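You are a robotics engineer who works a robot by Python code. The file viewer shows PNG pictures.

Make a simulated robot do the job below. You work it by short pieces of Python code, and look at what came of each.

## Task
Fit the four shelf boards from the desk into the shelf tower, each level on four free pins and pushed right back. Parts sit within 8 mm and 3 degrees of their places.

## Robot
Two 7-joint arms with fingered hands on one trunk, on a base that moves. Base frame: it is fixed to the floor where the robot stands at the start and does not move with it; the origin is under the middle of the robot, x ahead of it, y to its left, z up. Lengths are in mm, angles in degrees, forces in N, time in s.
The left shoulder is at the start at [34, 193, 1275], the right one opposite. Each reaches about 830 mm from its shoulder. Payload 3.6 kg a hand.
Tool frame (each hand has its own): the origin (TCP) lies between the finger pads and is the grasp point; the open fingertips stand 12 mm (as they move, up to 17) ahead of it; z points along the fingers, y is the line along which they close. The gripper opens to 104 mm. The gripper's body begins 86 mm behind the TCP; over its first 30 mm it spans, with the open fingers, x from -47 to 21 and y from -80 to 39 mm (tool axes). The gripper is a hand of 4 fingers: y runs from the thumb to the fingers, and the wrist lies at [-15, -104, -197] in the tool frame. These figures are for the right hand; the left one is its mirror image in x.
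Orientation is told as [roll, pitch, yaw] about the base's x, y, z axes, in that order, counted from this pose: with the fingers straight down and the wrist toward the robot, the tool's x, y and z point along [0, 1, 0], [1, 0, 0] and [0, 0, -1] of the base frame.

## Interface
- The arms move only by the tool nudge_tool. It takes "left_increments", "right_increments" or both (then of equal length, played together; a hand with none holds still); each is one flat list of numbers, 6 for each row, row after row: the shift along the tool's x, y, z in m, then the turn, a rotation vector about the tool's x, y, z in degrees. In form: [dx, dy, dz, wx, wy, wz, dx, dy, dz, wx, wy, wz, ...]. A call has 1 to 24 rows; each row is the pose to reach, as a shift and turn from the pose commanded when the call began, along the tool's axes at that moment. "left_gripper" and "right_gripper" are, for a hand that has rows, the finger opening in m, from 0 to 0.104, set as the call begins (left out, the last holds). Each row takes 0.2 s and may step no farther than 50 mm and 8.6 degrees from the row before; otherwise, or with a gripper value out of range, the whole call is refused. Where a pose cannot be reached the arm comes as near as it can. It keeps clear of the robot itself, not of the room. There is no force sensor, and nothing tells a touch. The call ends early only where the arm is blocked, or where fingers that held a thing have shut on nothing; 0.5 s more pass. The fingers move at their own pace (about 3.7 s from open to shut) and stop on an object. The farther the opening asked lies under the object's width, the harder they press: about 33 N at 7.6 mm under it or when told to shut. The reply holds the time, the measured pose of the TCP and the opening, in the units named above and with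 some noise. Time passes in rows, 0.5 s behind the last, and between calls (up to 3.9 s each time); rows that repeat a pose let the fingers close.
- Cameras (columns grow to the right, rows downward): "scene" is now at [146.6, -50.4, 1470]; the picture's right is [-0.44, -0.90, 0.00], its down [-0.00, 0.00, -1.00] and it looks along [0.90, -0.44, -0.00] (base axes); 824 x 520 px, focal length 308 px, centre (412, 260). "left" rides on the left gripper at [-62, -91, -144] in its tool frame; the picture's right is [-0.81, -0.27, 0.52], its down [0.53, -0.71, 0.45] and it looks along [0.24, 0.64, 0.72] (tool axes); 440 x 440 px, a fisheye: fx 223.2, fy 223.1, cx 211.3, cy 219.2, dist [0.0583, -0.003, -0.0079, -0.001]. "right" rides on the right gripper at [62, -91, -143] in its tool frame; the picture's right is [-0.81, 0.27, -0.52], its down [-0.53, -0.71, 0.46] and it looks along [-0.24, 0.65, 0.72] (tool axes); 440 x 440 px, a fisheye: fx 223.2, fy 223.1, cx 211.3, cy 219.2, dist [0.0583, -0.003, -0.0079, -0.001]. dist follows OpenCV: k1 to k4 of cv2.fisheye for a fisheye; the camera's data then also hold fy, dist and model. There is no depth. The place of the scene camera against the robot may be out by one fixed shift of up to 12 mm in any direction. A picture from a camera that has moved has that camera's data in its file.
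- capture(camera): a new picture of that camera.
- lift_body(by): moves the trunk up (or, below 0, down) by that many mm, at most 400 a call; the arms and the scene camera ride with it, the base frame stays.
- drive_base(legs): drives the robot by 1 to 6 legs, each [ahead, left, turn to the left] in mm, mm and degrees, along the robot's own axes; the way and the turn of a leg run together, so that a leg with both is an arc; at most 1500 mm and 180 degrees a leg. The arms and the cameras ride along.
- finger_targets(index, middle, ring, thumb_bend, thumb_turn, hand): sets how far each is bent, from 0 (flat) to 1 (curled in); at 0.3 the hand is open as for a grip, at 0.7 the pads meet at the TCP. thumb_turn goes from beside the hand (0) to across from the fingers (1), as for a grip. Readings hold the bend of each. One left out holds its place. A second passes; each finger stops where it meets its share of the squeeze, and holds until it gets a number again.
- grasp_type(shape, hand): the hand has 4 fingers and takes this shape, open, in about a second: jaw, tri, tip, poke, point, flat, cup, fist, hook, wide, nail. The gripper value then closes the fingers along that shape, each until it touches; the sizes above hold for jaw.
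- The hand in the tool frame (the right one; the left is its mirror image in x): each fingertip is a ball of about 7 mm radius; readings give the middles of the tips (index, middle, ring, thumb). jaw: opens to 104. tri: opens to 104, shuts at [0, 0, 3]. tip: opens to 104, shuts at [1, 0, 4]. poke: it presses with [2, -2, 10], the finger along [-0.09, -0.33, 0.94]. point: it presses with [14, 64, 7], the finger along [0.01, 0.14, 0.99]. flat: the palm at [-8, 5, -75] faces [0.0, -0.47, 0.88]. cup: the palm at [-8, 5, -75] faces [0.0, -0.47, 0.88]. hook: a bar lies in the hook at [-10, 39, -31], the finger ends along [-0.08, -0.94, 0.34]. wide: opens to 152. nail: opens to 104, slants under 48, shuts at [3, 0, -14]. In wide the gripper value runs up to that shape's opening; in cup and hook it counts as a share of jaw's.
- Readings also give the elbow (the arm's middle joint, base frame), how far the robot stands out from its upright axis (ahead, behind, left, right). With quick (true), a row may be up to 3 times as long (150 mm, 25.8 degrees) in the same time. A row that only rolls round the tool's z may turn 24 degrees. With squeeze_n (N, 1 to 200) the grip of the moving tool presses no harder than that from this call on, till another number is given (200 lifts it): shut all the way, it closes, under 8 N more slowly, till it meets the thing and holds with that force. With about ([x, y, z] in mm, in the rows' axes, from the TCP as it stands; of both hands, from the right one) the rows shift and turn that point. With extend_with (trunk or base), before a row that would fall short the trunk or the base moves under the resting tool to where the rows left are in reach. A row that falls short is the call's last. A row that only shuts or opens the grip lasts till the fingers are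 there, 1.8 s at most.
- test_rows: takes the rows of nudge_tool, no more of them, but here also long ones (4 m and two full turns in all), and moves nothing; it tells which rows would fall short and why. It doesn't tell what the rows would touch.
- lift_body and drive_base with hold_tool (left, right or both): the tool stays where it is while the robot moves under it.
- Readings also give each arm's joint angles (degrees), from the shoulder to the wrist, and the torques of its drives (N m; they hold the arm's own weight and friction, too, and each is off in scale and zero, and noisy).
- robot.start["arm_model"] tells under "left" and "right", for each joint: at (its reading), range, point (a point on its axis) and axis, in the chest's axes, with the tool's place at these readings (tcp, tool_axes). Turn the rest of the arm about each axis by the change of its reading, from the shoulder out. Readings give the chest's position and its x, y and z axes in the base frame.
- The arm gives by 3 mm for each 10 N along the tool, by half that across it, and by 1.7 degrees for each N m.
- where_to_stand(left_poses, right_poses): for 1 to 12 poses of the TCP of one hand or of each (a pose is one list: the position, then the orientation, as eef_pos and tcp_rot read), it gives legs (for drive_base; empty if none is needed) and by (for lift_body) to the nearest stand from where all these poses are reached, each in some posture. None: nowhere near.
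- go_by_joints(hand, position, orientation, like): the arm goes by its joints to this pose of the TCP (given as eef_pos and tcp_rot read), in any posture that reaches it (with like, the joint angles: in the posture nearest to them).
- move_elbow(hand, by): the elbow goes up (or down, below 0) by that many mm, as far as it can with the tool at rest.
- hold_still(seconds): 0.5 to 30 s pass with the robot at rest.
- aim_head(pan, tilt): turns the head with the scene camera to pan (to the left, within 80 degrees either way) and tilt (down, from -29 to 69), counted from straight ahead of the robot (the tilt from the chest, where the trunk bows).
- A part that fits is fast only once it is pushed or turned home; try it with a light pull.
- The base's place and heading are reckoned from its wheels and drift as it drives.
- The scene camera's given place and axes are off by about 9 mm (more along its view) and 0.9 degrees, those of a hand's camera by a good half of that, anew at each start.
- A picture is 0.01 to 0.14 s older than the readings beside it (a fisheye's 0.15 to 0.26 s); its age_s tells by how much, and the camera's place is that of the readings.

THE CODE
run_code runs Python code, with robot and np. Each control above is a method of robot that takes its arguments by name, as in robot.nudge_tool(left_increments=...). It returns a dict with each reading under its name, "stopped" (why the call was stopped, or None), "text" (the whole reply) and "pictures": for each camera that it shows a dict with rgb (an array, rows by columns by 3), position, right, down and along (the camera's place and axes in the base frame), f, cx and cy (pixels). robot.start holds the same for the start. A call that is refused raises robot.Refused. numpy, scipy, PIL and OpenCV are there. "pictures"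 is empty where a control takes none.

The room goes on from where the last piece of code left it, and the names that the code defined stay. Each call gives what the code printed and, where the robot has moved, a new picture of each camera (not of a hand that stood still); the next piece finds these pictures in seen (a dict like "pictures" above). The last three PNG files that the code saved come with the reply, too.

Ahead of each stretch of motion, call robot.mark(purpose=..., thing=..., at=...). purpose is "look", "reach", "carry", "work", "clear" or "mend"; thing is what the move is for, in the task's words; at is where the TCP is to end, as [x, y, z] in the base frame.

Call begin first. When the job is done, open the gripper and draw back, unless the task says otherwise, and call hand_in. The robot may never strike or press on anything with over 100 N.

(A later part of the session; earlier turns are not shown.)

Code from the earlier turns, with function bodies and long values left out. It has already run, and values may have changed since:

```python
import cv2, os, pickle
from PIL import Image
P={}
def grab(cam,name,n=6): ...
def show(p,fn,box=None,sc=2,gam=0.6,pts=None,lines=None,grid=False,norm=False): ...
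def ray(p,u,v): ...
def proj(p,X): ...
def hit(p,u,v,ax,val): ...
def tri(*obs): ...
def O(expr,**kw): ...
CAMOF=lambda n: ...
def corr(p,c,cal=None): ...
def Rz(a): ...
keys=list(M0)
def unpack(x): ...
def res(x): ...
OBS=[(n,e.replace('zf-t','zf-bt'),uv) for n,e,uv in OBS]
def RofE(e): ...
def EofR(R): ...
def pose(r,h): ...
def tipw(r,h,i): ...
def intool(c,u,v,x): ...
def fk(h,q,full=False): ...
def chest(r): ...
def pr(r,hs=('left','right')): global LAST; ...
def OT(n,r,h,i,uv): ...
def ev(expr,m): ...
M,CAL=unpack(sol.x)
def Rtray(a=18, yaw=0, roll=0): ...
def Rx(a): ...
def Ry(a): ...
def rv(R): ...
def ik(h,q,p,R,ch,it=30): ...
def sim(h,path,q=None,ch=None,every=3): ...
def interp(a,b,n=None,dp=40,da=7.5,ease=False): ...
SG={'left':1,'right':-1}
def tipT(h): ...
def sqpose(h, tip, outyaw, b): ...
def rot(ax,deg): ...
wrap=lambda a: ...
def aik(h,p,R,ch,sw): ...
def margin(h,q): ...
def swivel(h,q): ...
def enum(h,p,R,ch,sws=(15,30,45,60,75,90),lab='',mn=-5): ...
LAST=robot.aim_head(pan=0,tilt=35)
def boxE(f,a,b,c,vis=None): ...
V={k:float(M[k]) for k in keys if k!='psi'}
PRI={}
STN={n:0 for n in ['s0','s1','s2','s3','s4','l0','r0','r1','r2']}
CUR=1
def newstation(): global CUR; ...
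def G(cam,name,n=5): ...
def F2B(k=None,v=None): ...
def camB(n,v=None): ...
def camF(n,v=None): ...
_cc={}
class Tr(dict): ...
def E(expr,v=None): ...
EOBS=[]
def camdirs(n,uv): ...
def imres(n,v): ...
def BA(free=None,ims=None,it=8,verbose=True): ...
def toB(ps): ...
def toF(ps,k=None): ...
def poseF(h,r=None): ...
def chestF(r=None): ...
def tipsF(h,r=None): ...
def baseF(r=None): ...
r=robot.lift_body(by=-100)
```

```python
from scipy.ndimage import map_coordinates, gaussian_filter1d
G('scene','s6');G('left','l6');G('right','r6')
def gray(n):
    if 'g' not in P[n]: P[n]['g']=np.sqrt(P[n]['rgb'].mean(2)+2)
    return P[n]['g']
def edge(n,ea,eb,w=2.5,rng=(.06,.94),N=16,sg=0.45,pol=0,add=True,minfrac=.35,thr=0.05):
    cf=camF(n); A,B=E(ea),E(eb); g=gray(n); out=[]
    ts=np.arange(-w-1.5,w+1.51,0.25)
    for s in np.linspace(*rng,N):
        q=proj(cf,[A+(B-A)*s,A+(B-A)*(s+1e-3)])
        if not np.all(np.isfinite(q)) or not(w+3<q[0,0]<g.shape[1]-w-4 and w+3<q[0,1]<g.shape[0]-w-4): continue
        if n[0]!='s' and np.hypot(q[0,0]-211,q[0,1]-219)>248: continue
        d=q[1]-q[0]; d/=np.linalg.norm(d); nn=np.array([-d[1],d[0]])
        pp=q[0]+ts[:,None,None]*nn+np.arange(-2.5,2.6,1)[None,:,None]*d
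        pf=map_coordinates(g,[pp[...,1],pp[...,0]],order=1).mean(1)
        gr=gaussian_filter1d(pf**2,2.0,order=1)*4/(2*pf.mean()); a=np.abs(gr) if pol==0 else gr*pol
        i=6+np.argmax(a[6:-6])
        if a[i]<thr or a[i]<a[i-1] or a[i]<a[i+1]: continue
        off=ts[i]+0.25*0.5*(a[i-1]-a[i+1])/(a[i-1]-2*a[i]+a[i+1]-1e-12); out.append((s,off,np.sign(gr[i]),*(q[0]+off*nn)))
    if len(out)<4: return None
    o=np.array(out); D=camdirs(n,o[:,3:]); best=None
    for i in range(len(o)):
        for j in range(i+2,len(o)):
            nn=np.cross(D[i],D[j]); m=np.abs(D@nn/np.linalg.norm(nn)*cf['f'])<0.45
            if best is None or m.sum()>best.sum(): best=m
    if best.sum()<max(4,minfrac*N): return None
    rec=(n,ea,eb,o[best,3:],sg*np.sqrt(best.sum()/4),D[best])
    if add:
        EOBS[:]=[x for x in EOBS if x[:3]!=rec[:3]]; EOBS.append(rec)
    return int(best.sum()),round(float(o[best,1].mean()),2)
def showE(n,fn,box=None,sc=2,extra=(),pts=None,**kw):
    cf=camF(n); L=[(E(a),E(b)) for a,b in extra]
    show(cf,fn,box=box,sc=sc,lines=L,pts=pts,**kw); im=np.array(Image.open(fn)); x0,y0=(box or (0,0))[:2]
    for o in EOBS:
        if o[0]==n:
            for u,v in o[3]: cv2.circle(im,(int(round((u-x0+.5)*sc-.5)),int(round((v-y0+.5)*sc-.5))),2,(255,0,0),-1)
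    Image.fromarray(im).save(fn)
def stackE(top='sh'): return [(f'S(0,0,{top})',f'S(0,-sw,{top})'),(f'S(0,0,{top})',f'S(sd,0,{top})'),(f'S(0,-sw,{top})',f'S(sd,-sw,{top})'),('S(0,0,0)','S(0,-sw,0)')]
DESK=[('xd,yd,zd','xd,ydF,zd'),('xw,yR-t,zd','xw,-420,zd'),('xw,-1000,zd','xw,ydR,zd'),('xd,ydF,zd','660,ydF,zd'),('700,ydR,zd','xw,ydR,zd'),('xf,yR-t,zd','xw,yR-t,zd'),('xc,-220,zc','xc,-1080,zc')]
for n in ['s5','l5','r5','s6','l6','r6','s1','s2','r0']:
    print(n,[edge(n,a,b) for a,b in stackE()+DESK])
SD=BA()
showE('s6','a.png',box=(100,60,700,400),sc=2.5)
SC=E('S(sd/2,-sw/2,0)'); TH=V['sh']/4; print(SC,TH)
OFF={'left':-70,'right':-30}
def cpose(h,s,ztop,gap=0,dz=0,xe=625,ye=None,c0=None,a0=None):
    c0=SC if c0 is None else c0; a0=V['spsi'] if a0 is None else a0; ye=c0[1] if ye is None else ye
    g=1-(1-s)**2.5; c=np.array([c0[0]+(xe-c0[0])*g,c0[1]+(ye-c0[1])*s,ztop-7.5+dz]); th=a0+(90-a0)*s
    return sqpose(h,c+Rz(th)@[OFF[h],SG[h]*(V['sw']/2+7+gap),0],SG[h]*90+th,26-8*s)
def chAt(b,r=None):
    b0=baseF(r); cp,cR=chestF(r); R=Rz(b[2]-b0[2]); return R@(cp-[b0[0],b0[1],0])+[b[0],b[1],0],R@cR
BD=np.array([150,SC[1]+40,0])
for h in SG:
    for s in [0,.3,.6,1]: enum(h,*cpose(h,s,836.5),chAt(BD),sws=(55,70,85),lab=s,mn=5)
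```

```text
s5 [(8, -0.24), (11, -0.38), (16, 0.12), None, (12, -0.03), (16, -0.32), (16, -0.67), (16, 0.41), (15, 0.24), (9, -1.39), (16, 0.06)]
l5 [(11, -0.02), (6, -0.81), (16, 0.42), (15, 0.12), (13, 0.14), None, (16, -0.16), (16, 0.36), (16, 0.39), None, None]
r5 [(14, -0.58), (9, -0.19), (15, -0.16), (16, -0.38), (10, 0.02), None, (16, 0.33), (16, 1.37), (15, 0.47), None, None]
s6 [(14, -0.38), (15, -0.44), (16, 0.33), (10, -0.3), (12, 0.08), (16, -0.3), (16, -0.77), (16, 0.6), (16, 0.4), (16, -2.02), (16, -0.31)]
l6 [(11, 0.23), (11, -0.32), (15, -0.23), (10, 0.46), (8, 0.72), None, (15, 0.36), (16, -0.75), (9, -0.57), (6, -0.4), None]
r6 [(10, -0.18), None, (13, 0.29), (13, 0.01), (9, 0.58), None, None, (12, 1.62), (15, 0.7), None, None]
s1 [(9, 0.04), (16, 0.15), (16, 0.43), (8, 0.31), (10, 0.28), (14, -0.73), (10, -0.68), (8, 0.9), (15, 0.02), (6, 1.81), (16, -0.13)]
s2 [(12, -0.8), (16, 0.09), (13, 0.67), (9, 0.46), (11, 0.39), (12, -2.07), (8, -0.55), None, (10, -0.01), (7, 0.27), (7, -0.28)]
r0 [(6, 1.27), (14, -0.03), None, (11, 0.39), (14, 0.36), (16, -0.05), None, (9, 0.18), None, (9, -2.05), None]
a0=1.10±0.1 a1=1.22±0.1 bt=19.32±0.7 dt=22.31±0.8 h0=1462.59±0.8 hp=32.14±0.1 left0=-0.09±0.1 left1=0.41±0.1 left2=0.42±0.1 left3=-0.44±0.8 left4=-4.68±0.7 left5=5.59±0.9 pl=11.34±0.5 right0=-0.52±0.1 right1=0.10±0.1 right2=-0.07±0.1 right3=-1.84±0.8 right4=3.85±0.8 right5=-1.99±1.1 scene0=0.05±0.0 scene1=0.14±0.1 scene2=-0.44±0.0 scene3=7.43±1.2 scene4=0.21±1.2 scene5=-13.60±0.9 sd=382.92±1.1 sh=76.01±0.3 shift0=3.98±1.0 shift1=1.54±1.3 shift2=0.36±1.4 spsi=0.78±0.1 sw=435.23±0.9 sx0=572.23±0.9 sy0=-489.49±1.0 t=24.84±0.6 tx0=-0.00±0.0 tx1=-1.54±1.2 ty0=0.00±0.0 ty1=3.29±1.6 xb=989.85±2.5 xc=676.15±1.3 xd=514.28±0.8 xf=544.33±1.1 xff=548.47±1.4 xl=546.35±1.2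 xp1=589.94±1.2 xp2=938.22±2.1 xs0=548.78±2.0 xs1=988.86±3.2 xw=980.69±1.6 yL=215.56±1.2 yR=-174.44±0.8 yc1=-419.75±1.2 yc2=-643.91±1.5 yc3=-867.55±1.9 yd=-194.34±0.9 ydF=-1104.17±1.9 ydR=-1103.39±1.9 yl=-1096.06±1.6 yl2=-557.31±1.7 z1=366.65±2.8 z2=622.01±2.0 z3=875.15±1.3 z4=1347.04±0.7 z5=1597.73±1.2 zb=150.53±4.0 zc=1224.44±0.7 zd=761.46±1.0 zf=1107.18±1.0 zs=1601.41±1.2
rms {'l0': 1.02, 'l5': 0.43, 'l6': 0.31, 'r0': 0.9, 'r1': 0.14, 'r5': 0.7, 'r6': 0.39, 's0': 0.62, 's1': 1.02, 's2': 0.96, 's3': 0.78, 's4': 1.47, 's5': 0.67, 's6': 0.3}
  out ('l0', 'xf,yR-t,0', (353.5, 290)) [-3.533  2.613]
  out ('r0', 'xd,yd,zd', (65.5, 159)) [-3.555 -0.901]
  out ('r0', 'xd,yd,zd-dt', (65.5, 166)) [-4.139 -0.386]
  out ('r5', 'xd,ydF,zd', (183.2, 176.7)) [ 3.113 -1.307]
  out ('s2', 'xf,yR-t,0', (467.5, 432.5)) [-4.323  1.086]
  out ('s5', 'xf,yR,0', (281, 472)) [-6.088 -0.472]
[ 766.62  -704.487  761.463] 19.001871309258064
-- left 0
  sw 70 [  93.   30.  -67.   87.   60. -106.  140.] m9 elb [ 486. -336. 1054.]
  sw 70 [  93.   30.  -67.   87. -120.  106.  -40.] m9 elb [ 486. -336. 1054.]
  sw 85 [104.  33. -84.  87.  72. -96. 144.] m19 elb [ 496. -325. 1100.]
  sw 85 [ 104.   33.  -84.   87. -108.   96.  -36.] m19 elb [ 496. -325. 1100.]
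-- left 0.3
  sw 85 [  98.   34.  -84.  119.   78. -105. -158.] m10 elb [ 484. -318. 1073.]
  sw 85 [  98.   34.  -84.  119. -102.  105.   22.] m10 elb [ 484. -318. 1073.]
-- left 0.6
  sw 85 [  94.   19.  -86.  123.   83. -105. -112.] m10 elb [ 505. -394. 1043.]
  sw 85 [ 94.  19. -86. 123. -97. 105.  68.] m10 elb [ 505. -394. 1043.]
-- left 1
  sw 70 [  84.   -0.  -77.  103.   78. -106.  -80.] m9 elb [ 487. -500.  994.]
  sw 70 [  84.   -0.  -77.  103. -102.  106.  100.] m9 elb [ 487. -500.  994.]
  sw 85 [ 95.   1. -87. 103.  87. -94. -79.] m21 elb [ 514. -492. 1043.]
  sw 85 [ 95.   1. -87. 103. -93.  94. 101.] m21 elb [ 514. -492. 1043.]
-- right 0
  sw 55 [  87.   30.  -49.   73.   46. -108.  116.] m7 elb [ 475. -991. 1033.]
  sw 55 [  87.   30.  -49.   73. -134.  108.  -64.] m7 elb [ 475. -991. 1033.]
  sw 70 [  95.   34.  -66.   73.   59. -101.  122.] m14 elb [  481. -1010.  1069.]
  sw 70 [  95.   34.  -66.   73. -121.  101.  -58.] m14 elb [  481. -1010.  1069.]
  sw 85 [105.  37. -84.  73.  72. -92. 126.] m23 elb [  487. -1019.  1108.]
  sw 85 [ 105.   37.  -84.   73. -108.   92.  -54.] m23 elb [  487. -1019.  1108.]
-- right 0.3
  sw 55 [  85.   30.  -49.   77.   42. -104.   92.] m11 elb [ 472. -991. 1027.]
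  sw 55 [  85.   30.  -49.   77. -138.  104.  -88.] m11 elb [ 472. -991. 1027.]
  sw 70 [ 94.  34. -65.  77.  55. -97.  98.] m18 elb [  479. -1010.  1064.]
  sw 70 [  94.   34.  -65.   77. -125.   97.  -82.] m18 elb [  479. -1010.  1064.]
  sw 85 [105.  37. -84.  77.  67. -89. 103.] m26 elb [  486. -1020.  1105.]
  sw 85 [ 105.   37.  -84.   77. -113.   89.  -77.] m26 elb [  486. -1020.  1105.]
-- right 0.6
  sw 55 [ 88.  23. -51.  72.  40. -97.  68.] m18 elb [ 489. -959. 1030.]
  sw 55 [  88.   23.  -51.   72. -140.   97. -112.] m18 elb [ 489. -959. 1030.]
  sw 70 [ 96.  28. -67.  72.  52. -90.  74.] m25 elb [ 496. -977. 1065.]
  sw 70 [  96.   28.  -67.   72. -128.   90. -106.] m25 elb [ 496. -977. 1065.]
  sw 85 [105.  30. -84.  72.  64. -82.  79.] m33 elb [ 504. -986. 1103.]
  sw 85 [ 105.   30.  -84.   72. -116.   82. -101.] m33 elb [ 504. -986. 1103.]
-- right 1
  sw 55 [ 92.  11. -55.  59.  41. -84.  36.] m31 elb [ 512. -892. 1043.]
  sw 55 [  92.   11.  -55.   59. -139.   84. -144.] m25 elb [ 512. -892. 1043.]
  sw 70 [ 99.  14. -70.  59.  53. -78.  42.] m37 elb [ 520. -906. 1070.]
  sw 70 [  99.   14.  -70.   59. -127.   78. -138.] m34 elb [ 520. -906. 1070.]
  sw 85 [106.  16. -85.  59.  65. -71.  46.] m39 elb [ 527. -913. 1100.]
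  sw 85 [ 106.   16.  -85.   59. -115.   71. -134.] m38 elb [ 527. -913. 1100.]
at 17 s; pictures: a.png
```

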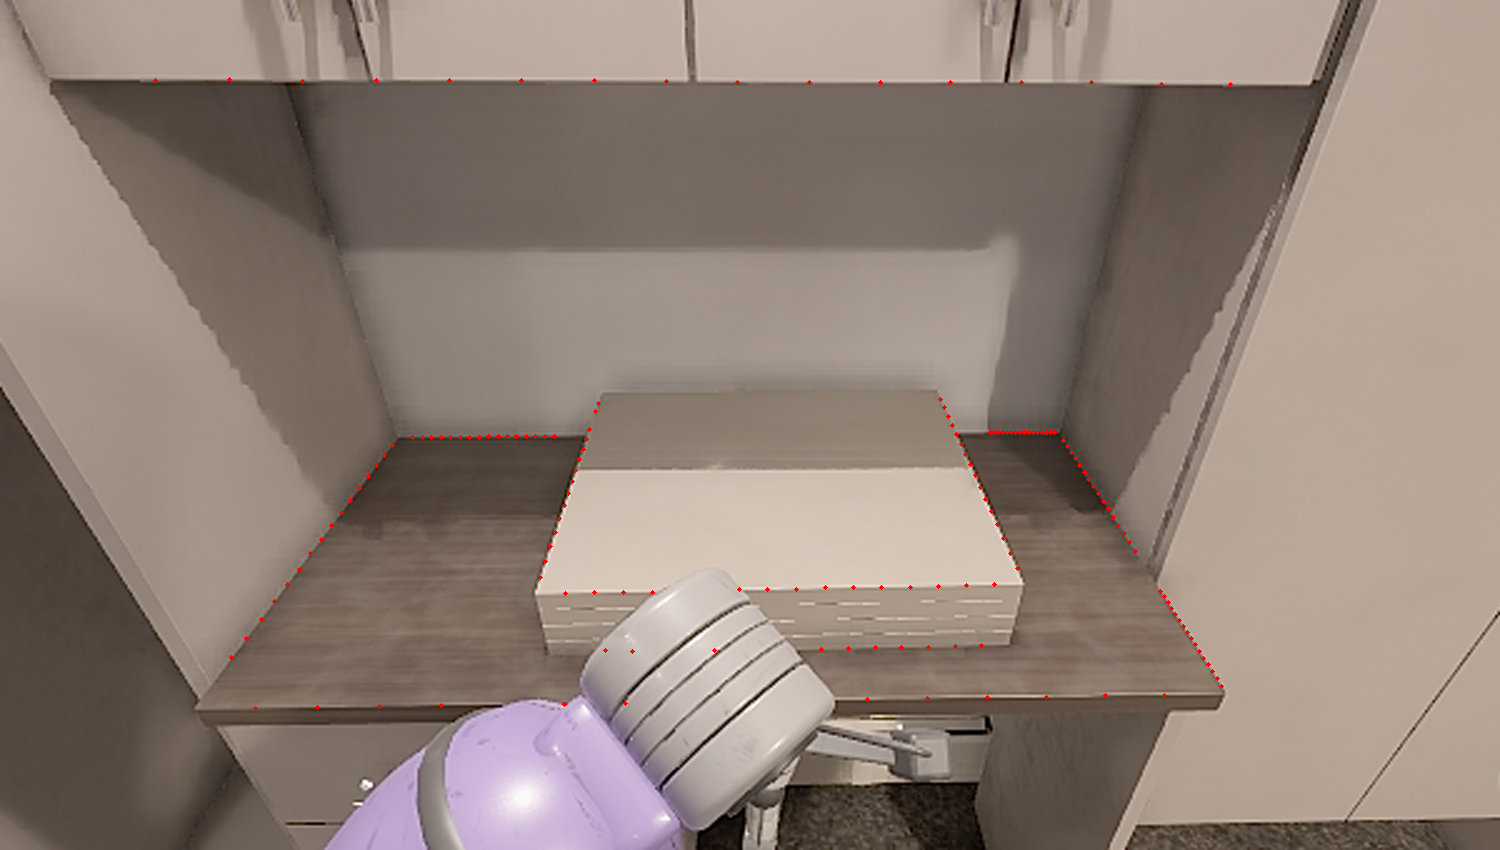

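```python
def cpose(h,s,ztop,gap=0,dz=0,xe=625,ye=None,c0=None,a0=None):
    c0=SC if c0 is None else c0; a0=V['spsi'] if a0 is None else a0; ye=c0[1] if ye is None else ye
    g=1-(1-s)**2.5; c=np.array([c0[0]+(xe-c0[0])*g,c0[1]+(ye-c0[1])*s,ztop-7.5+dz]); th=a0+(90-a0)*s
    return sqpose(h,c+Rz(th)@[OFF[h],SG[h]*(V['sw']/2+7+gap),0],SG[h]*90+th,40 if h=='left' else 40-20*s*s)
def relTo(ps,b,b0=None):
    """pose now (furniture frame) that becomes ps once the base stands at b"""
    b0=baseF() if b0 is None else b0; R=Rz(b0[2]-b[2]); return R@(ps[0]-[b[0],b[1],0])+[b0[0],b0[1],0],R@ps[1]
def pickq(h,ps,ch,sw,q5=-120):
    qs=aik(h,*ps,ch,sw); return min(qs,key=lambda q:abs(wrap(q[4]-q5)))
def jpath(h,q1,q0=None,ch=None,n=8):
    q0=np.array(LAST[h+'_joint angles'] if q0 is None else q0); ch=ch or chestF(); A=ch[0]+ch[1]@fk(h,q0)[0];B=ch[0]+ch[1]@fk(h,q1)[0]
    for s in np.linspace(0,1,n+1):
        pp,RR,pts,_=fk(h,q0+(q1-q0)*s,True); p=ch[0]+ch[1]@pp; t=np.clip((p-A)@(B-A)/((B-A)@(B-A)),0,1)
        print('  ',h,'tcp',p.round(0),'tip',(p+ch[1]@RR@tipT(h)).round(0),'wr',(ch[0]+ch[1]@pts[5]).round(0),'elb',(ch[0]+ch[1]@pts[3]).round(0),'dev %.0f'%np.linalg.norm(p-A-t*(B-A)))
ZT=V['zd']+V['sh']; BD=np.array([150,SC[1]+30,0]); T={};Q={}
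for h in SG:
    for s in [0,.3,.6,1]: print(h,s,pickq(h,cpose(h,s,ZT),chAt(BD),75).round(0))
    T[h]=relTo(cpose(h,0,ZT,gap=20,dz=25),BD); Q[h]=pickq(h,T[h],chestF(),75); print(Q[h].round(0)); jpath(h,Q[h])
```

```text
left 0 [  96.   41.  -70.   89. -105.   92.  -45.]
left 0.3 [  84.   48.  -68.  132. -111.   98.   14.]
left 0.6 [  81.   27.  -77.  142. -119.  111.   69.]
left 1 [  82.   -2.  -82.  120. -123.  115.  112.]
[  98.   44.  -69.   90. -102.   94.  -46.]
   left tcp [ 353. -687.  881.] tip [ 412. -678.  877.] wr [ 249. -670. 1078.] elb [ 135. -456.  921.] dev 0
   left tcp [ 450. -689.  946.] tip [ 504. -693.  972.] wr [ 268. -661. 1074.] elb [ 150. -435.  938.] dev 111
   left tcp [ 504. -697. 1036.] tip [ 537. -722. 1080.] wr [ 289. -648. 1071.] elb [ 164. -414.  957.] dev 209
   left tcp [ 509. -724. 1113.] tip [ 513. -769. 1152.] wr [ 310. -631. 1070.] elb [ 174. -393.  978.] dev 279
   left tcp [ 480. -762. 1140.] tip [ 462. -818. 1152.] wr [ 332. -609. 1073.] elb [ 181. -373. 1000.] dev 299
   left tcp [ 446. -784. 1104.] tip [ 420. -832. 1079.] wr [ 353. -582. 1078.] elb [ 185. -353. 1022.] dev 260
   left tcp [ 427. -758. 1022.] tip [ 406. -779.  970.] wr [ 373. -550. 1087.] elb [ 186. -334. 1045.] dev 175
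   left tcp [ 424. -666.  938.] tip [ 411. -653.  881.] wr [ 390. -515. 1099.] elb [ 183. -315. 1068.] dev 79
   left tcp [ 418. -523.  896.] tip [ 408. -480.  855.] wr [ 404. -476. 1114.] elb [ 177. -297. 1089.] dev 0
right 0 [  99.   40.  -70.   72. -103.   90.  -62.]
right 0.3 [ 101.   35.  -72.   65. -105.   91.  -90.]
right 0.6 [ 103.   24.  -74.   55. -111.   88. -115.]
right 1 [ 102.   12.  -75.   54. -121.   77. -139.]
[ 101.   43.  -70.   72. -102.   93.  -64.]
   right tcp [  226. -1135.   882.] tip [  284. -1147.   878.] wr [  121. -1147.  1079.] elb [  -78. -1160.  1289.] dev 0
   right tcp [  286. -1115.   893.] tip [  342. -1097.   906.] wr [  143. -1158.  1059.] elb [  -82. -1177.  1240.] dev 28
   right tcp [  333. -1082.   906.] tip [  369. -1038.   924.] wr [  173. -1160.  1041.] elb [  -72. -1185.  1192.] dev 38
   right tcp [  366. -1038.   914.] tip [ 374. -980.  924.] wr [  211. -1153.  1027.] elb [  -49. -1185.  1149.] dev 33
   right tcp [ 387. -990.  913.] tip [ 369. -934.  904.] wr [  256. -1136.  1021.] elb [  -15. -1177.  1114.] dev 21
   right tcp [ 401. -948.  902.] tip [ 368. -910.  871.] wr [  305. -1109.  1025.] elb [   28. -1161.  1090.] dev 22
   right tcp [ 414. -921.  888.] tip [ 378. -910.  841.] wr [  355. -1072.  1042.] elb [   75. -1138.  1080.] dev 32
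   right tcp [ 431. -914.  881.] tip [ 405. -933.  830.] wr [  400. -1027.  1072.] elb [  122. -1107.  1084.] dev 29
   right tcp [ 454. -927.  896.] tip [ 443. -970.  855.] wr [ 438. -974. 1114.] elb [  165. -1070.  1101.] dev 0
at 17 s; pictures: none, as the robot has not moved
```

```python
def cpose(h,s,ztop,gap=0,dz=0,xe=625,ye=None,c0=None,a0=None):
    c0=SC if c0 is None else c0; a0=V['spsi'] if a0 is None else a0; ye=c0[1] if ye is None else ye
    g=1-(1-s)**2.5; c=np.array([c0[0]+(xe-c0[0])*g,c0[1]+(ye-c0[1])*s,ztop-7.5+dz]); th=a0+(90-a0)*s
    return sqpose(h,c+Rz(th)@[OFF[h],SG[h]*(V['sw']/2+7+gap),0],SG[h]*90+th,34-14*g if h=='left' else 36-16*s*s)
BD=np.array([135,SC[1]+30,0])
def gbj(h,psF,q=None):
    p,R=toB(psF); kw=dict(like=[float(x) for x in q]) if q is not None else {}
    r=robot.go_by_joints(hand=h,position=[float(x) for x in p],orientation=[float(x) for x in EofR(R)],**kw); pr(r,[h]); return r
def mark(purpose,thing,psF): robot.mark(purpose=purpose,thing=thing,at=[round(float(x)) for x in toB(psF)[0]])
for h in SG:
    print(h,[pickq(h,cpose(h,s,ZT),chAt(BD),78).round(0).tolist() for s in [0,.3,.6,1]])
    T[h]=relTo(cpose(h,0,ZT,gap=20,dz=25),BD); Q[h]=pickq(h,T[h],chestF(),78)
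mark('reach','top shelf board',cpose('left',0,ZT))
try:
    gbj('left',T['left'],Q['left']); gbj('right',T['right'],Q['right'])
except robot.Refused as e: print(e)
```

```text
left [[100.0, 36.0, -75.0, 84.0, -107.0, 94.0, -44.0], [92.0, 36.0, -76.0, 118.0, -106.0, 109.0, 16.0], [89.0, 21.0, -80.0, 122.0, -99.0, 111.0, 64.0], [91.0, 3.0, -82.0, 104.0, -98.0, 100.0, 100.0]]
right [[102.0, 37.0, -75.0, 67.0, -105.0, 90.0, -62.0], [103.0, 33.0, -76.0, 63.0, -106.0, 89.0, -89.0], [105.0, 22.0, -77.0, 52.0, -111.0, 86.0, -115.0], [105.0, 9.0, -78.0, 46.0, -117.0, 74.0, -142.0]]
left [441.8, -513.5, 890.1] [0.0, 34.1, 90.7] w 103.7 jaw [0.3, 0.3, 0.3, 0.3, 0.97] [[-6.5, 58.9, 2.1], [10.9, 58.6, 4.0], [27.8, 60.1, -1.3], [0.4, -59.4, 1.3]]
   q [101.6, 39.3, -73.7, 85.2, -105.4, 96.4, -45.8] tau [19.04, 1.98, 4.7, 1.41, -0.07, 0.07, -0.03] elb [199.5, -313.1, 1096.0]
t 21.2 trunk [-398.0, 138.0] base [-127.4, -679.8, -0.2] chest [-69.3, -678.3, 1174.5] [0.88, -0.0043, -0.475] out [644.0, 260.0, 442.0, 569.0]
right [486.8, -912.0, 893.3] [-0.2, 36.0, -89.3] w 53.4 fingers [0.0, 0.0, 0.0, 1.0, 0.75] [[11.8, 95.4, -24.9], [-11.7, 106.5, -18.4], [-34.0, 98.0, -24.3], [9.6, 27.9, -17.0]]
   q [104.6, 38.6, -74.0, 67.0, -103.6, 92.9, -64.5] tau [17.94, 1.82, 6.1, 1.05, -0.1, -0.12, 0.06] elb [200.2, -1044.0, 1108.5]
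t 24.8 trunk [-398.0, 138.0] base [-127.4, -679.8, -0.2] chest [-68.8, -679.5, 1174.6] [0.8792, -0.0043, -0.4764] out [691.0, 260.0, 442.0, 436.0]
at 25 s; pictures: scene, right, left
```

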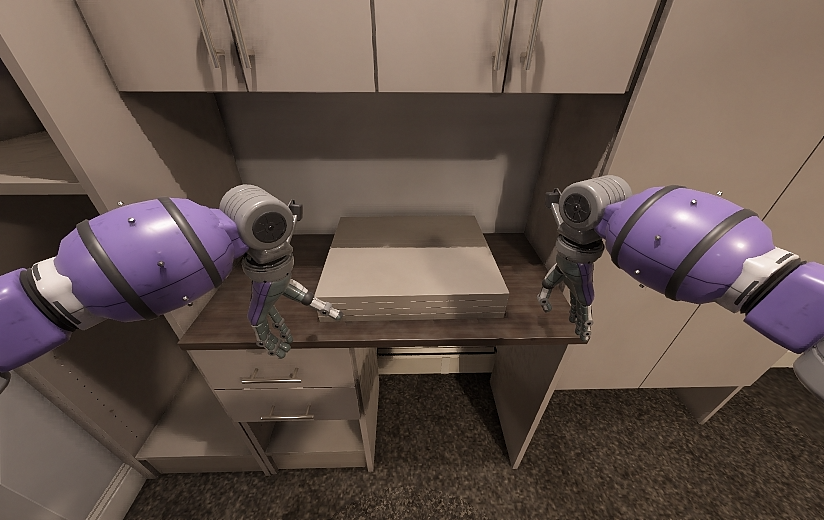

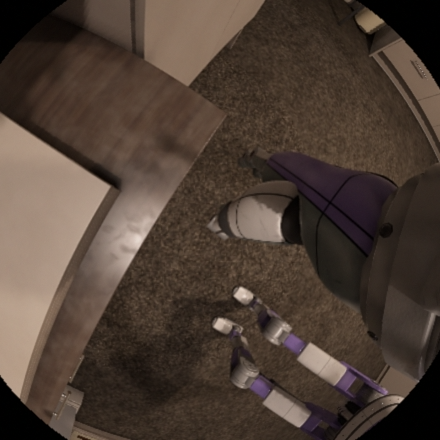

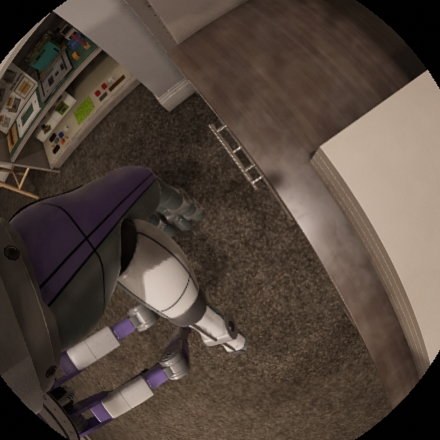

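```python
G('scene','s7');G('left','l7');G('right','r7')
for n in ['s7','l7','r7']:
    print(n,[edge(n,a,b,w=2.5 if n[0]=='s' else 4) for a,b in (stackE()+DESK if n[0]=='s' else stackE()[:3]+[DESK[0],DESK[3],DESK[4],DESK[5]])])
SD=BA()
showE('l7','a.png',sc=3,grid=20);showE('r7','b.png',sc=3,grid=20)
showE('s7','c.png',box=(220,170,640,380),sc=4,grid=10,pts=np.r_[tipsF('left'),tipsF('right')])
cl,cr=camF('l7'),camF('r7'); b=baseF()
for nm,a,c in [('knee L',(141,318),(245,374)),('knee R',(175,367),(277,330)),('hip R',(82,412),(368,392))]:
    X,e=tri((cl,*a),(cr,*c)); print(nm,X-[b[0],b[1],0],e)
```

```text
s7 [(16, -0.17), (16, -0.03), (16, 0.15), (15, -0.08), (15, 0.01), (10, -0.73), (16, -0.17), (7, 1.07), (14, 0.13), (12, -0.85), (16, -0.24)]
l7 [(10, 0.25), (7, -0.14), None, (7, -1.18), None, None, None]
r7 [(11, 0.72), None, (6, 2.41), (7, -1.33), (16, 0.02), (8, 0.48), None]
a0=1.08±0.1 a1=1.18±0.1 bt=19.31±0.7 dt=22.46±0.8 h0=1462.27±0.8 hp=32.13±0.1 left0=-0.10±0.1 left1=0.43±0.1 left2=0.46±0.1 left3=-0.36±0.7 left4=-4.58±0.6 left5=5.44±0.7 pl=11.22±0.5 right0=-0.60±0.1 right1=0.14±0.1 right2=-0.06±0.1 right3=-1.94±0.6 right4=4.63±0.6 right5=-3.91±0.8 scene0=0.04±0.0 scene1=0.17±0.0 scene2=-0.42±0.0 scene3=7.51±1.2 scene4=0.01±1.2 scene5=-13.71±0.9 sd=383.41±0.9 sh=76.41±0.3 shift0=3.93±0.8 shift1=1.77±1.2 shift2=-0.13±1.4 spsi=0.79±0.1 sw=435.82±0.6 sx0=571.91±0.7 sy0=-489.83±0.8 t=24.07±0.6 tx0=-0.00±0.0 tx1=-0.73±0.9 ty0=-0.00±0.0 ty1=3.90±1.1 xb=989.39±2.4 xc=676.33±1.1 xd=514.67±0.6 xf=543.83±1.0 xff=548.26±1.4 xl=545.24±1.2 xp1=589.71±1.0 xp2=937.74±1.8 xs0=548.47±1.9 xs1=988.39±3.0 xw=981.62±1.1 yL=215.45±1.1 yR=-174.29±0.8 yc1=-419.92±1.0 yc2=-644.30±1.3 yc3=-868.20±1.6 yd=-194.53±0.8 ydF=-1105.36±1.2 ydR=-1104.67±1.3 yl=-1096.59±1.5 yl2=-557.94±1.6 z1=366.44±2.6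 z2=621.88±1.8 z3=875.10±1.2 z4=1346.71±0.7 z5=1597.39±1.1 zb=150.42±3.8 zc=1223.99±0.7 zd=760.36±0.7 zf=1106.92±1.0 zs=1601.05±1.1
rms {'l0': 1.06, 'l5': 0.43, 'l6': 0.33, 'l7': 0.52, 'r0': 0.82, 'r1': 0.21, 'r5': 0.72, 'r6': 0.44, 'r7': 0.56, 's0': 0.64, 's1': 1.12, 's2': 1.02, 's3': 0.85, 's4': 1.49, 's5': 0.68, 's6': 0.3, 's7': 0.53}
  out ('l0', 'xf,yR-t,0', (353.5, 290)) [-3.773  2.795]
  out ('r5', 'xd,ydF,zd', (183.2, 176.7)) [ 3.276 -1.579]
  out ('s2', 'xf,yR-t,0', (467.5, 432.5)) [-4.776  1.064]
  out ('s5', 'xf,yR,0', (281, 472)) [-6.471 -0.588]
knee L [105.495  98.623 471.603] [0.2, 0.2]
knee R [ 109.811 -105.069  476.915] [1.2, 1.2]
hip R [-167.852  -76.651  737.504] [24.2, 24.2]
at 25 s; pictures: a.png, b.png, c.png
```

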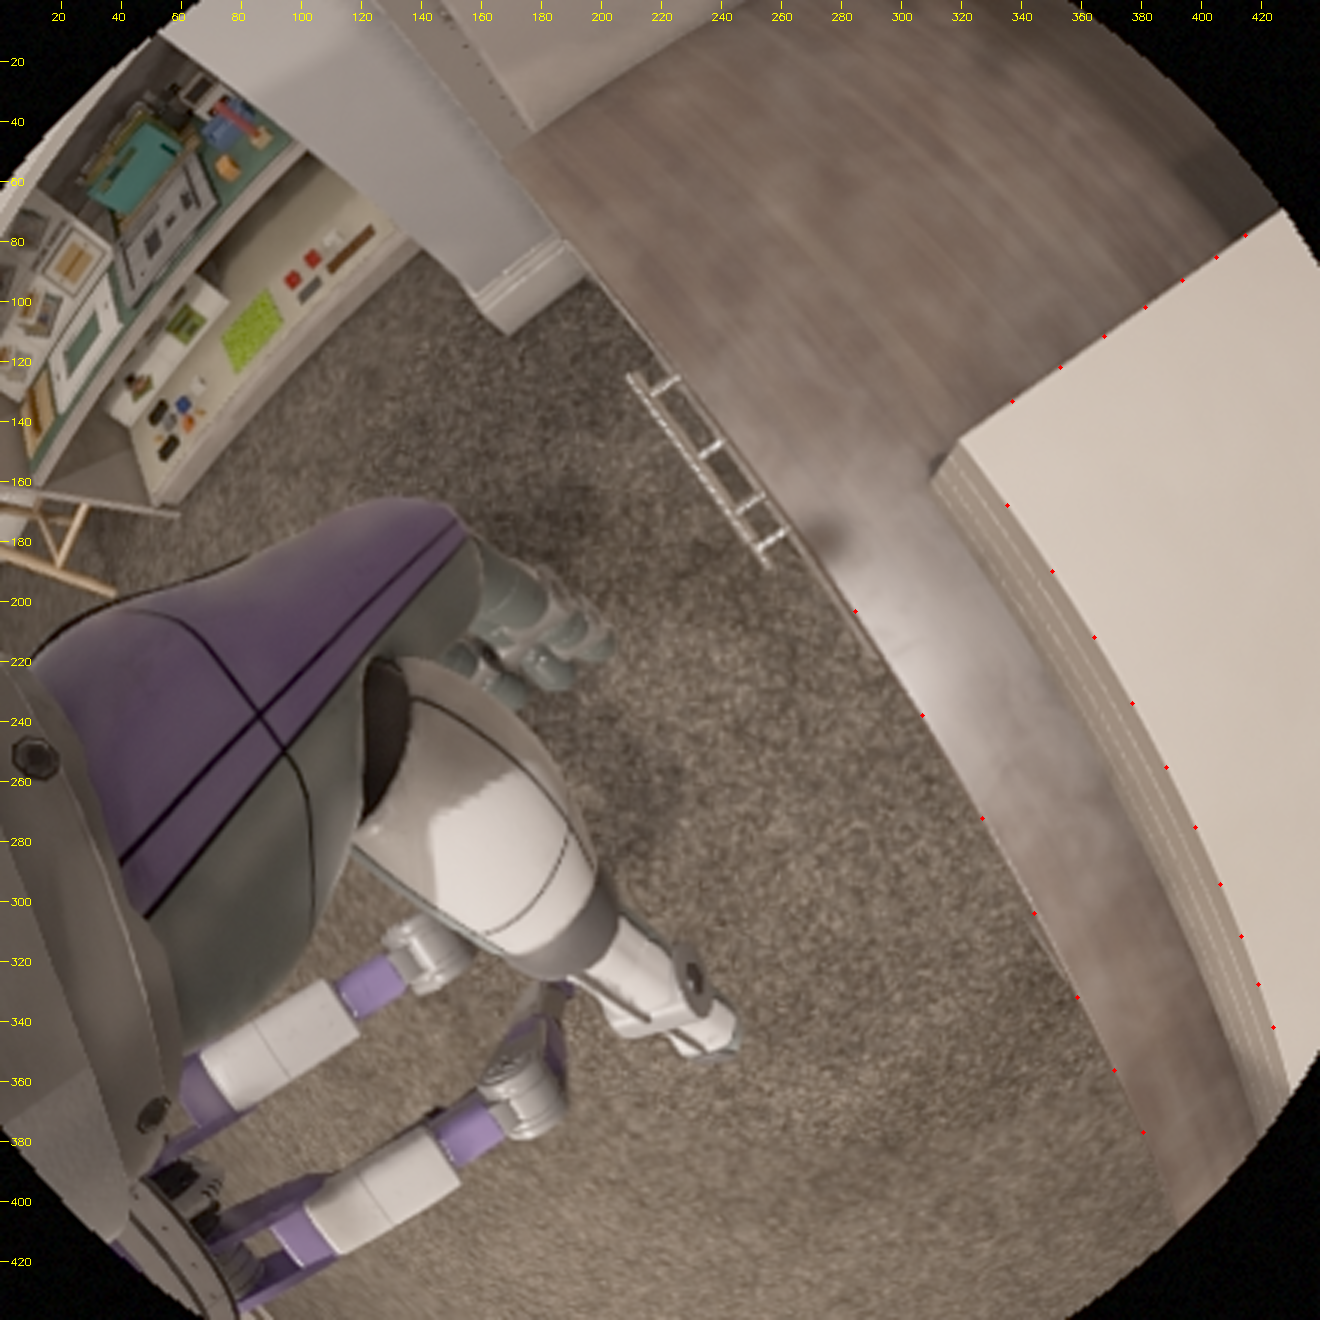

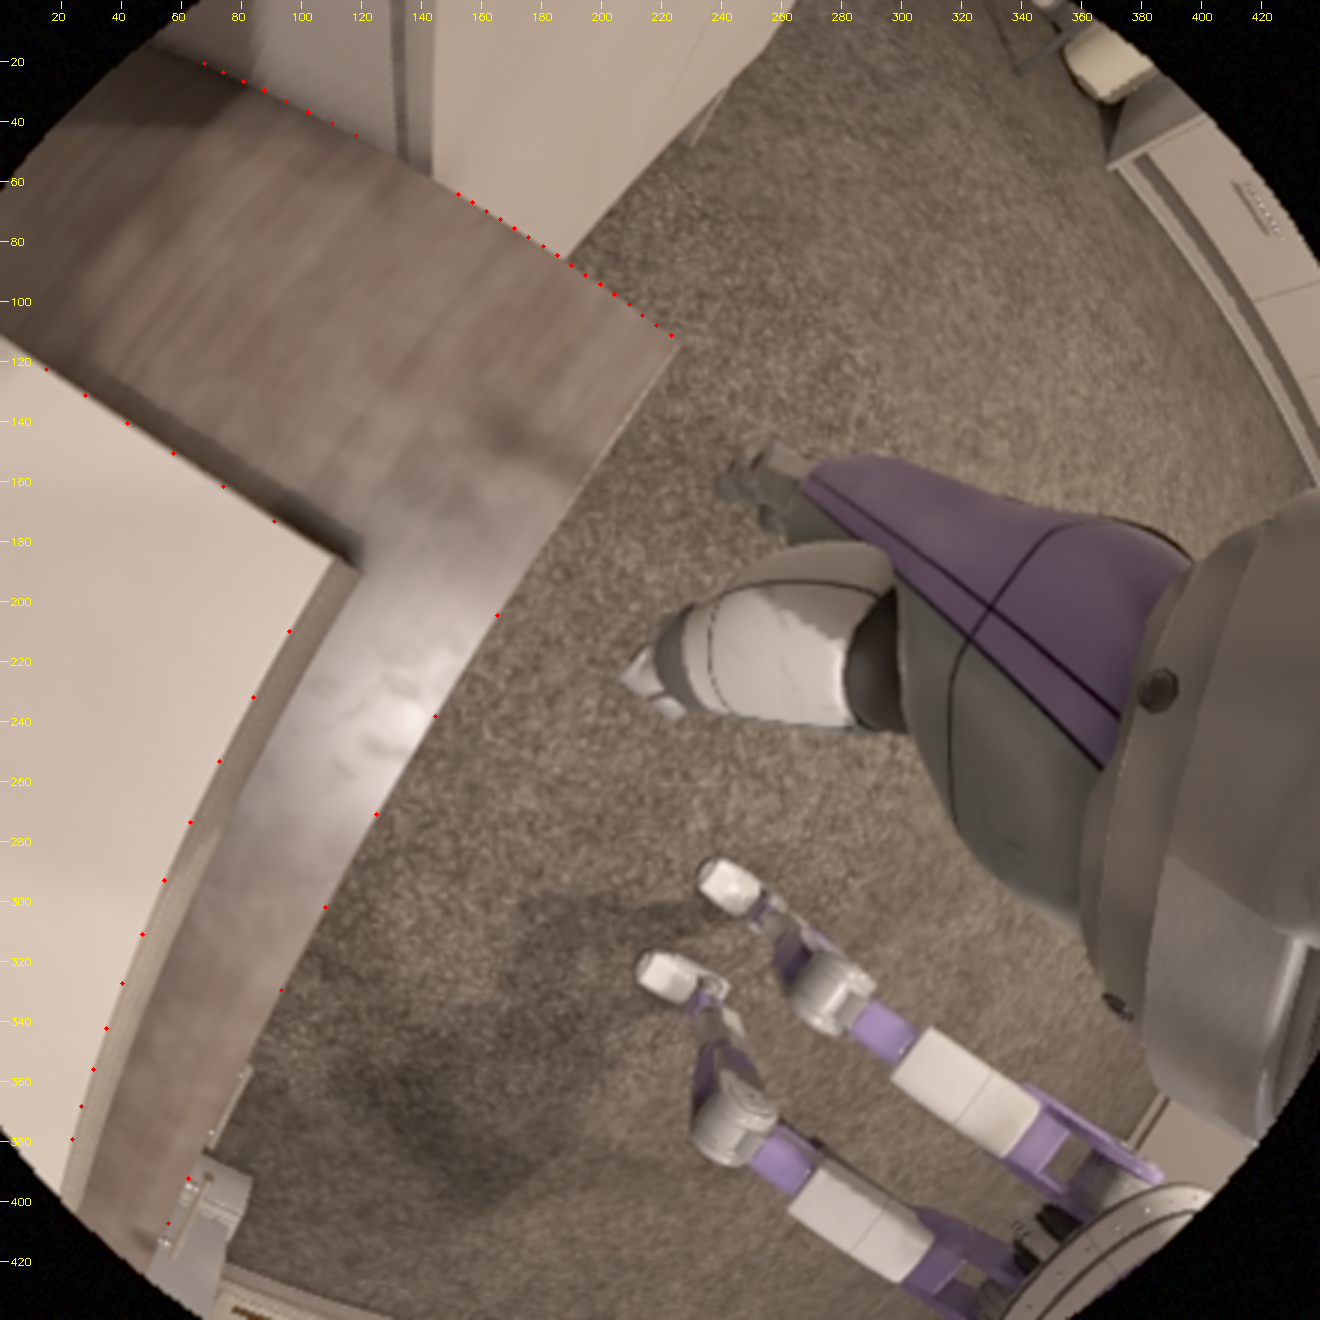

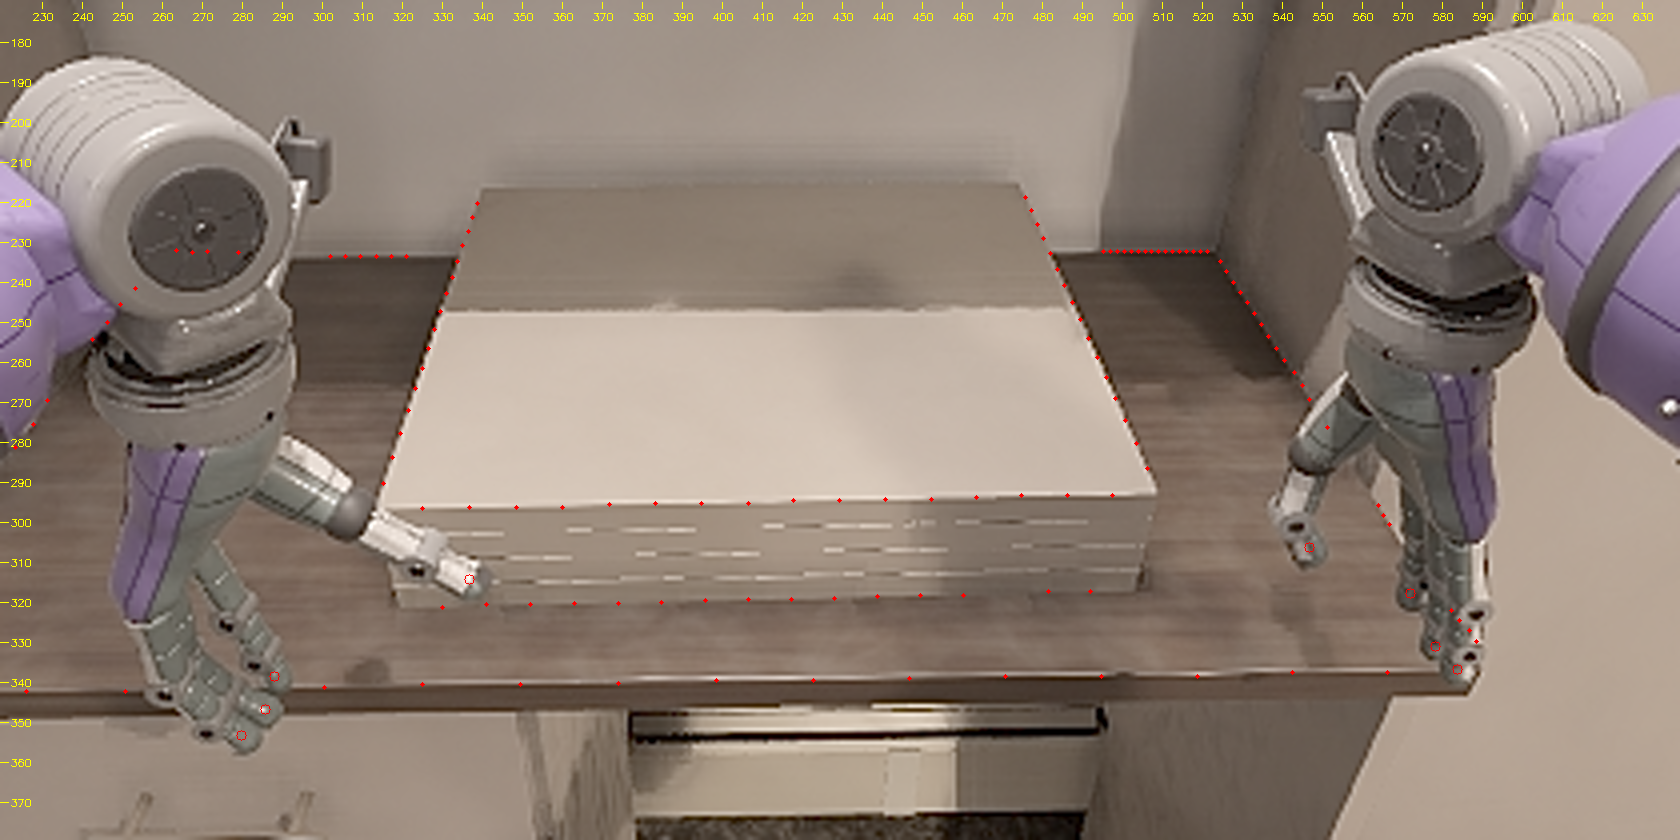

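```python
CMD={}
def sync(hs=('left','right')):
    for h in hs: CMD[h]=pose(LAST,h)
def cmdF(h): return toF(CMD[h])
def rows(h,path):
    p0,R0_=CMD[h]; o=[]
    for ps in path:
        p,R=toB(ps); o+=list(R0_.T@(p-p0)/1000)+list(np.degrees(rv(R0_.T@R)))
    return [float(x) for x in o]
def move(paths,test=False,quiet=False,**kw):
    a={h+'_increments':rows(h,p) for h,p in paths.items()}
    if test: print(robot.test_rows(**a)['text']); return
    r=robot.nudge_tool(**a,**kw); pr(r,list(paths))
    for h,p in paths.items():
        CMD[h]=toB(p[-1]); m=poseF(h); print('   lag',h,(m[0]-p[-1][0]).round(1),np.degrees(rv(m[1]@p[-1][1].T)).round(1))
    return r
def leg(b,b0=None):
    b0=baseF() if b0 is None else b0; da=b[2]-b0[2]; d=Rz(-(b0[2]+da/2))@[b[0]-b0[0],b[1]-b0[1],0]; return [round(float(d[0]),1),round(float(d[1]),1),round(float(da),2)]
def ride(fn,**kw):
    old={h:(pose(LAST,h),CMD[h]) for h in SG}; r=fn(**kw); pr(r)
    for h in SG:
        (pm,Rm),(pc,Rc)=old[h]; pn,Rn=pose(r,h); CMD[h]=(pn+Rn@Rm.T@(pc-pm),Rn@Rm.T@Rc)
    return r
def drive(*bs,**kw):
    L=[];b0=baseF()
    for b in bs: L.append(leg(b,b0)); b0=b
    print('legs',L); r=ride(robot.drive_base,legs=L,**kw); newstation(); return r
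def G3(k):
    for c in ['scene','left','right']: G(c,c[0]+str(k))
    return [c+str(k) for c in 'slr']
sync(); SC=E('S(sd/2,-sw/2,0)'); ZT=V['zd']+V['sh']
drive(BD); print(baseF())
LAST=robot.grasp_type(shape='jaw',hand='right'); pr(LAST,['right'])
G3(8)
for n in ['s8','l8','r8']:
    print(n,[edge(n,a,b,w=4) for a,b in (stackE()[:3]+DESK[:6] if n[0]=='s' else stackE()[:3]+[DESK[0],DESK[3],DESK[4],DESK[5]])])
SD=BA(free=['a2','tx2','ty2'],ims=['s8','l8','r8'])
showE('s8','a.png',grid=50,extra=stackE()+DESK)
print(tipsF('left'),tipsF('right'),baseF())
```

```text
legs [[275.6, 9.8, 1.38]]
left [707.6, -490.0, 890.6] [0.1, 34.1, 91.9] w 103.7 jaw [0.3, 0.3, 0.3, 0.3, 0.97] [[-6.5, 58.9, 2.1], [10.9, 58.6, 4.0], [27.8, 60.1, -1.3], [0.4, -59.4, 1.3]]
   q [101.8, 39.2, -73.6, 85.2, -105.3, 96.5, -45.8] tau [18.22, 1.65, 4.66, 1.33, -0.15, 0.02, -0.07] elb [459.8, -291.1, 1101.0]
right [761.5, -886.0, 892.1] [-0.2, 36.0, -88.1] w 53.4 fingers [0.0, 0.0, 0.0, 1.0, 0.75] [[11.8, 95.4, -24.9], [-11.7, 106.5, -18.4], [-34.0, 98.0, -24.3], [9.6, 27.9, -17.0]]
   q [104.5, 38.6, -74.0, 66.9, -103.6, 92.8, -64.5] tau [18.38, 1.39, 5.96, 0.8, -0.12, -0.03, 0.02] elb [479.4, -1027.6, 1109.2]
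t 27.2 trunk [-398.0, 139.0] base [143.5, -667.9, 1.0] chest [199.0, -667.9, 1174.3] [0.8793, 0.016, -0.476] out [690.0, 260.0, 442.0, 436.0]
[ 130.396 -674.62    -0.178]
right [761.2, -886.5, 893.4] [-0.2, 36.0, -88.1] w 95.6 jaw [0.3, 0.3, 0.3, 0.36, 0.97] [[5.9, 57.8, 3.2], [-11.6, 58.3, 3.4], [-28.2, 58.8, 0.0], [1.1, -56.4, 1.8]]
   q [104.5, 38.6, -74.0, 66.9, -103.6, 92.8, -64.5] tau [18.6, 1.45, 6.05, 0.81, -0.08, -0.05, 0.01] elb [479.4, -1027.6, 1109.2]
t 28.1 trunk [-398.0, 139.0] base [143.8, -667.9, 1.0] chest [198.7, -666.0, 1173.1] [0.8791, 0.016, -0.4764] out [691.0, 260.0, 442.0, 436.0]
s8 [(16, 1.22), (15, 0.71), (14, 0.74), (16, 0.88), None, (9, -0.05), (16, 0.53), (11, 0.62), (14, -0.2)]
l8 [(9, 2.14), (13, 2.54), None, None, None, None, (13, -0.08)]
r8 [(10, 3.22), None, (13, 0.17), None, None, (10, 0.15), None]
a2=1.06±0.1 tx2=-2.42±0.9 ty2=3.93±1.0
rms {'s8': 0.89, 'l8': 0.47, 'r8': 0.37}
[[ 707.077 -459.281  855.63 ]
 [ 689.695 -460.833  854.25 ]
 [ 672.744 -456.852  857.822]
 [ 701.612 -556.876  922.626]] [[ 753.6   -949.15   856.821]
 [ 736.106 -949.73   856.414]
 [ 719.555 -952.41   858.918]
 [ 747.459 -857.673  925.092]] [ 133.793 -674.412   -0.058]
at 32 s; pictures: scene, right, left, a.png
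```

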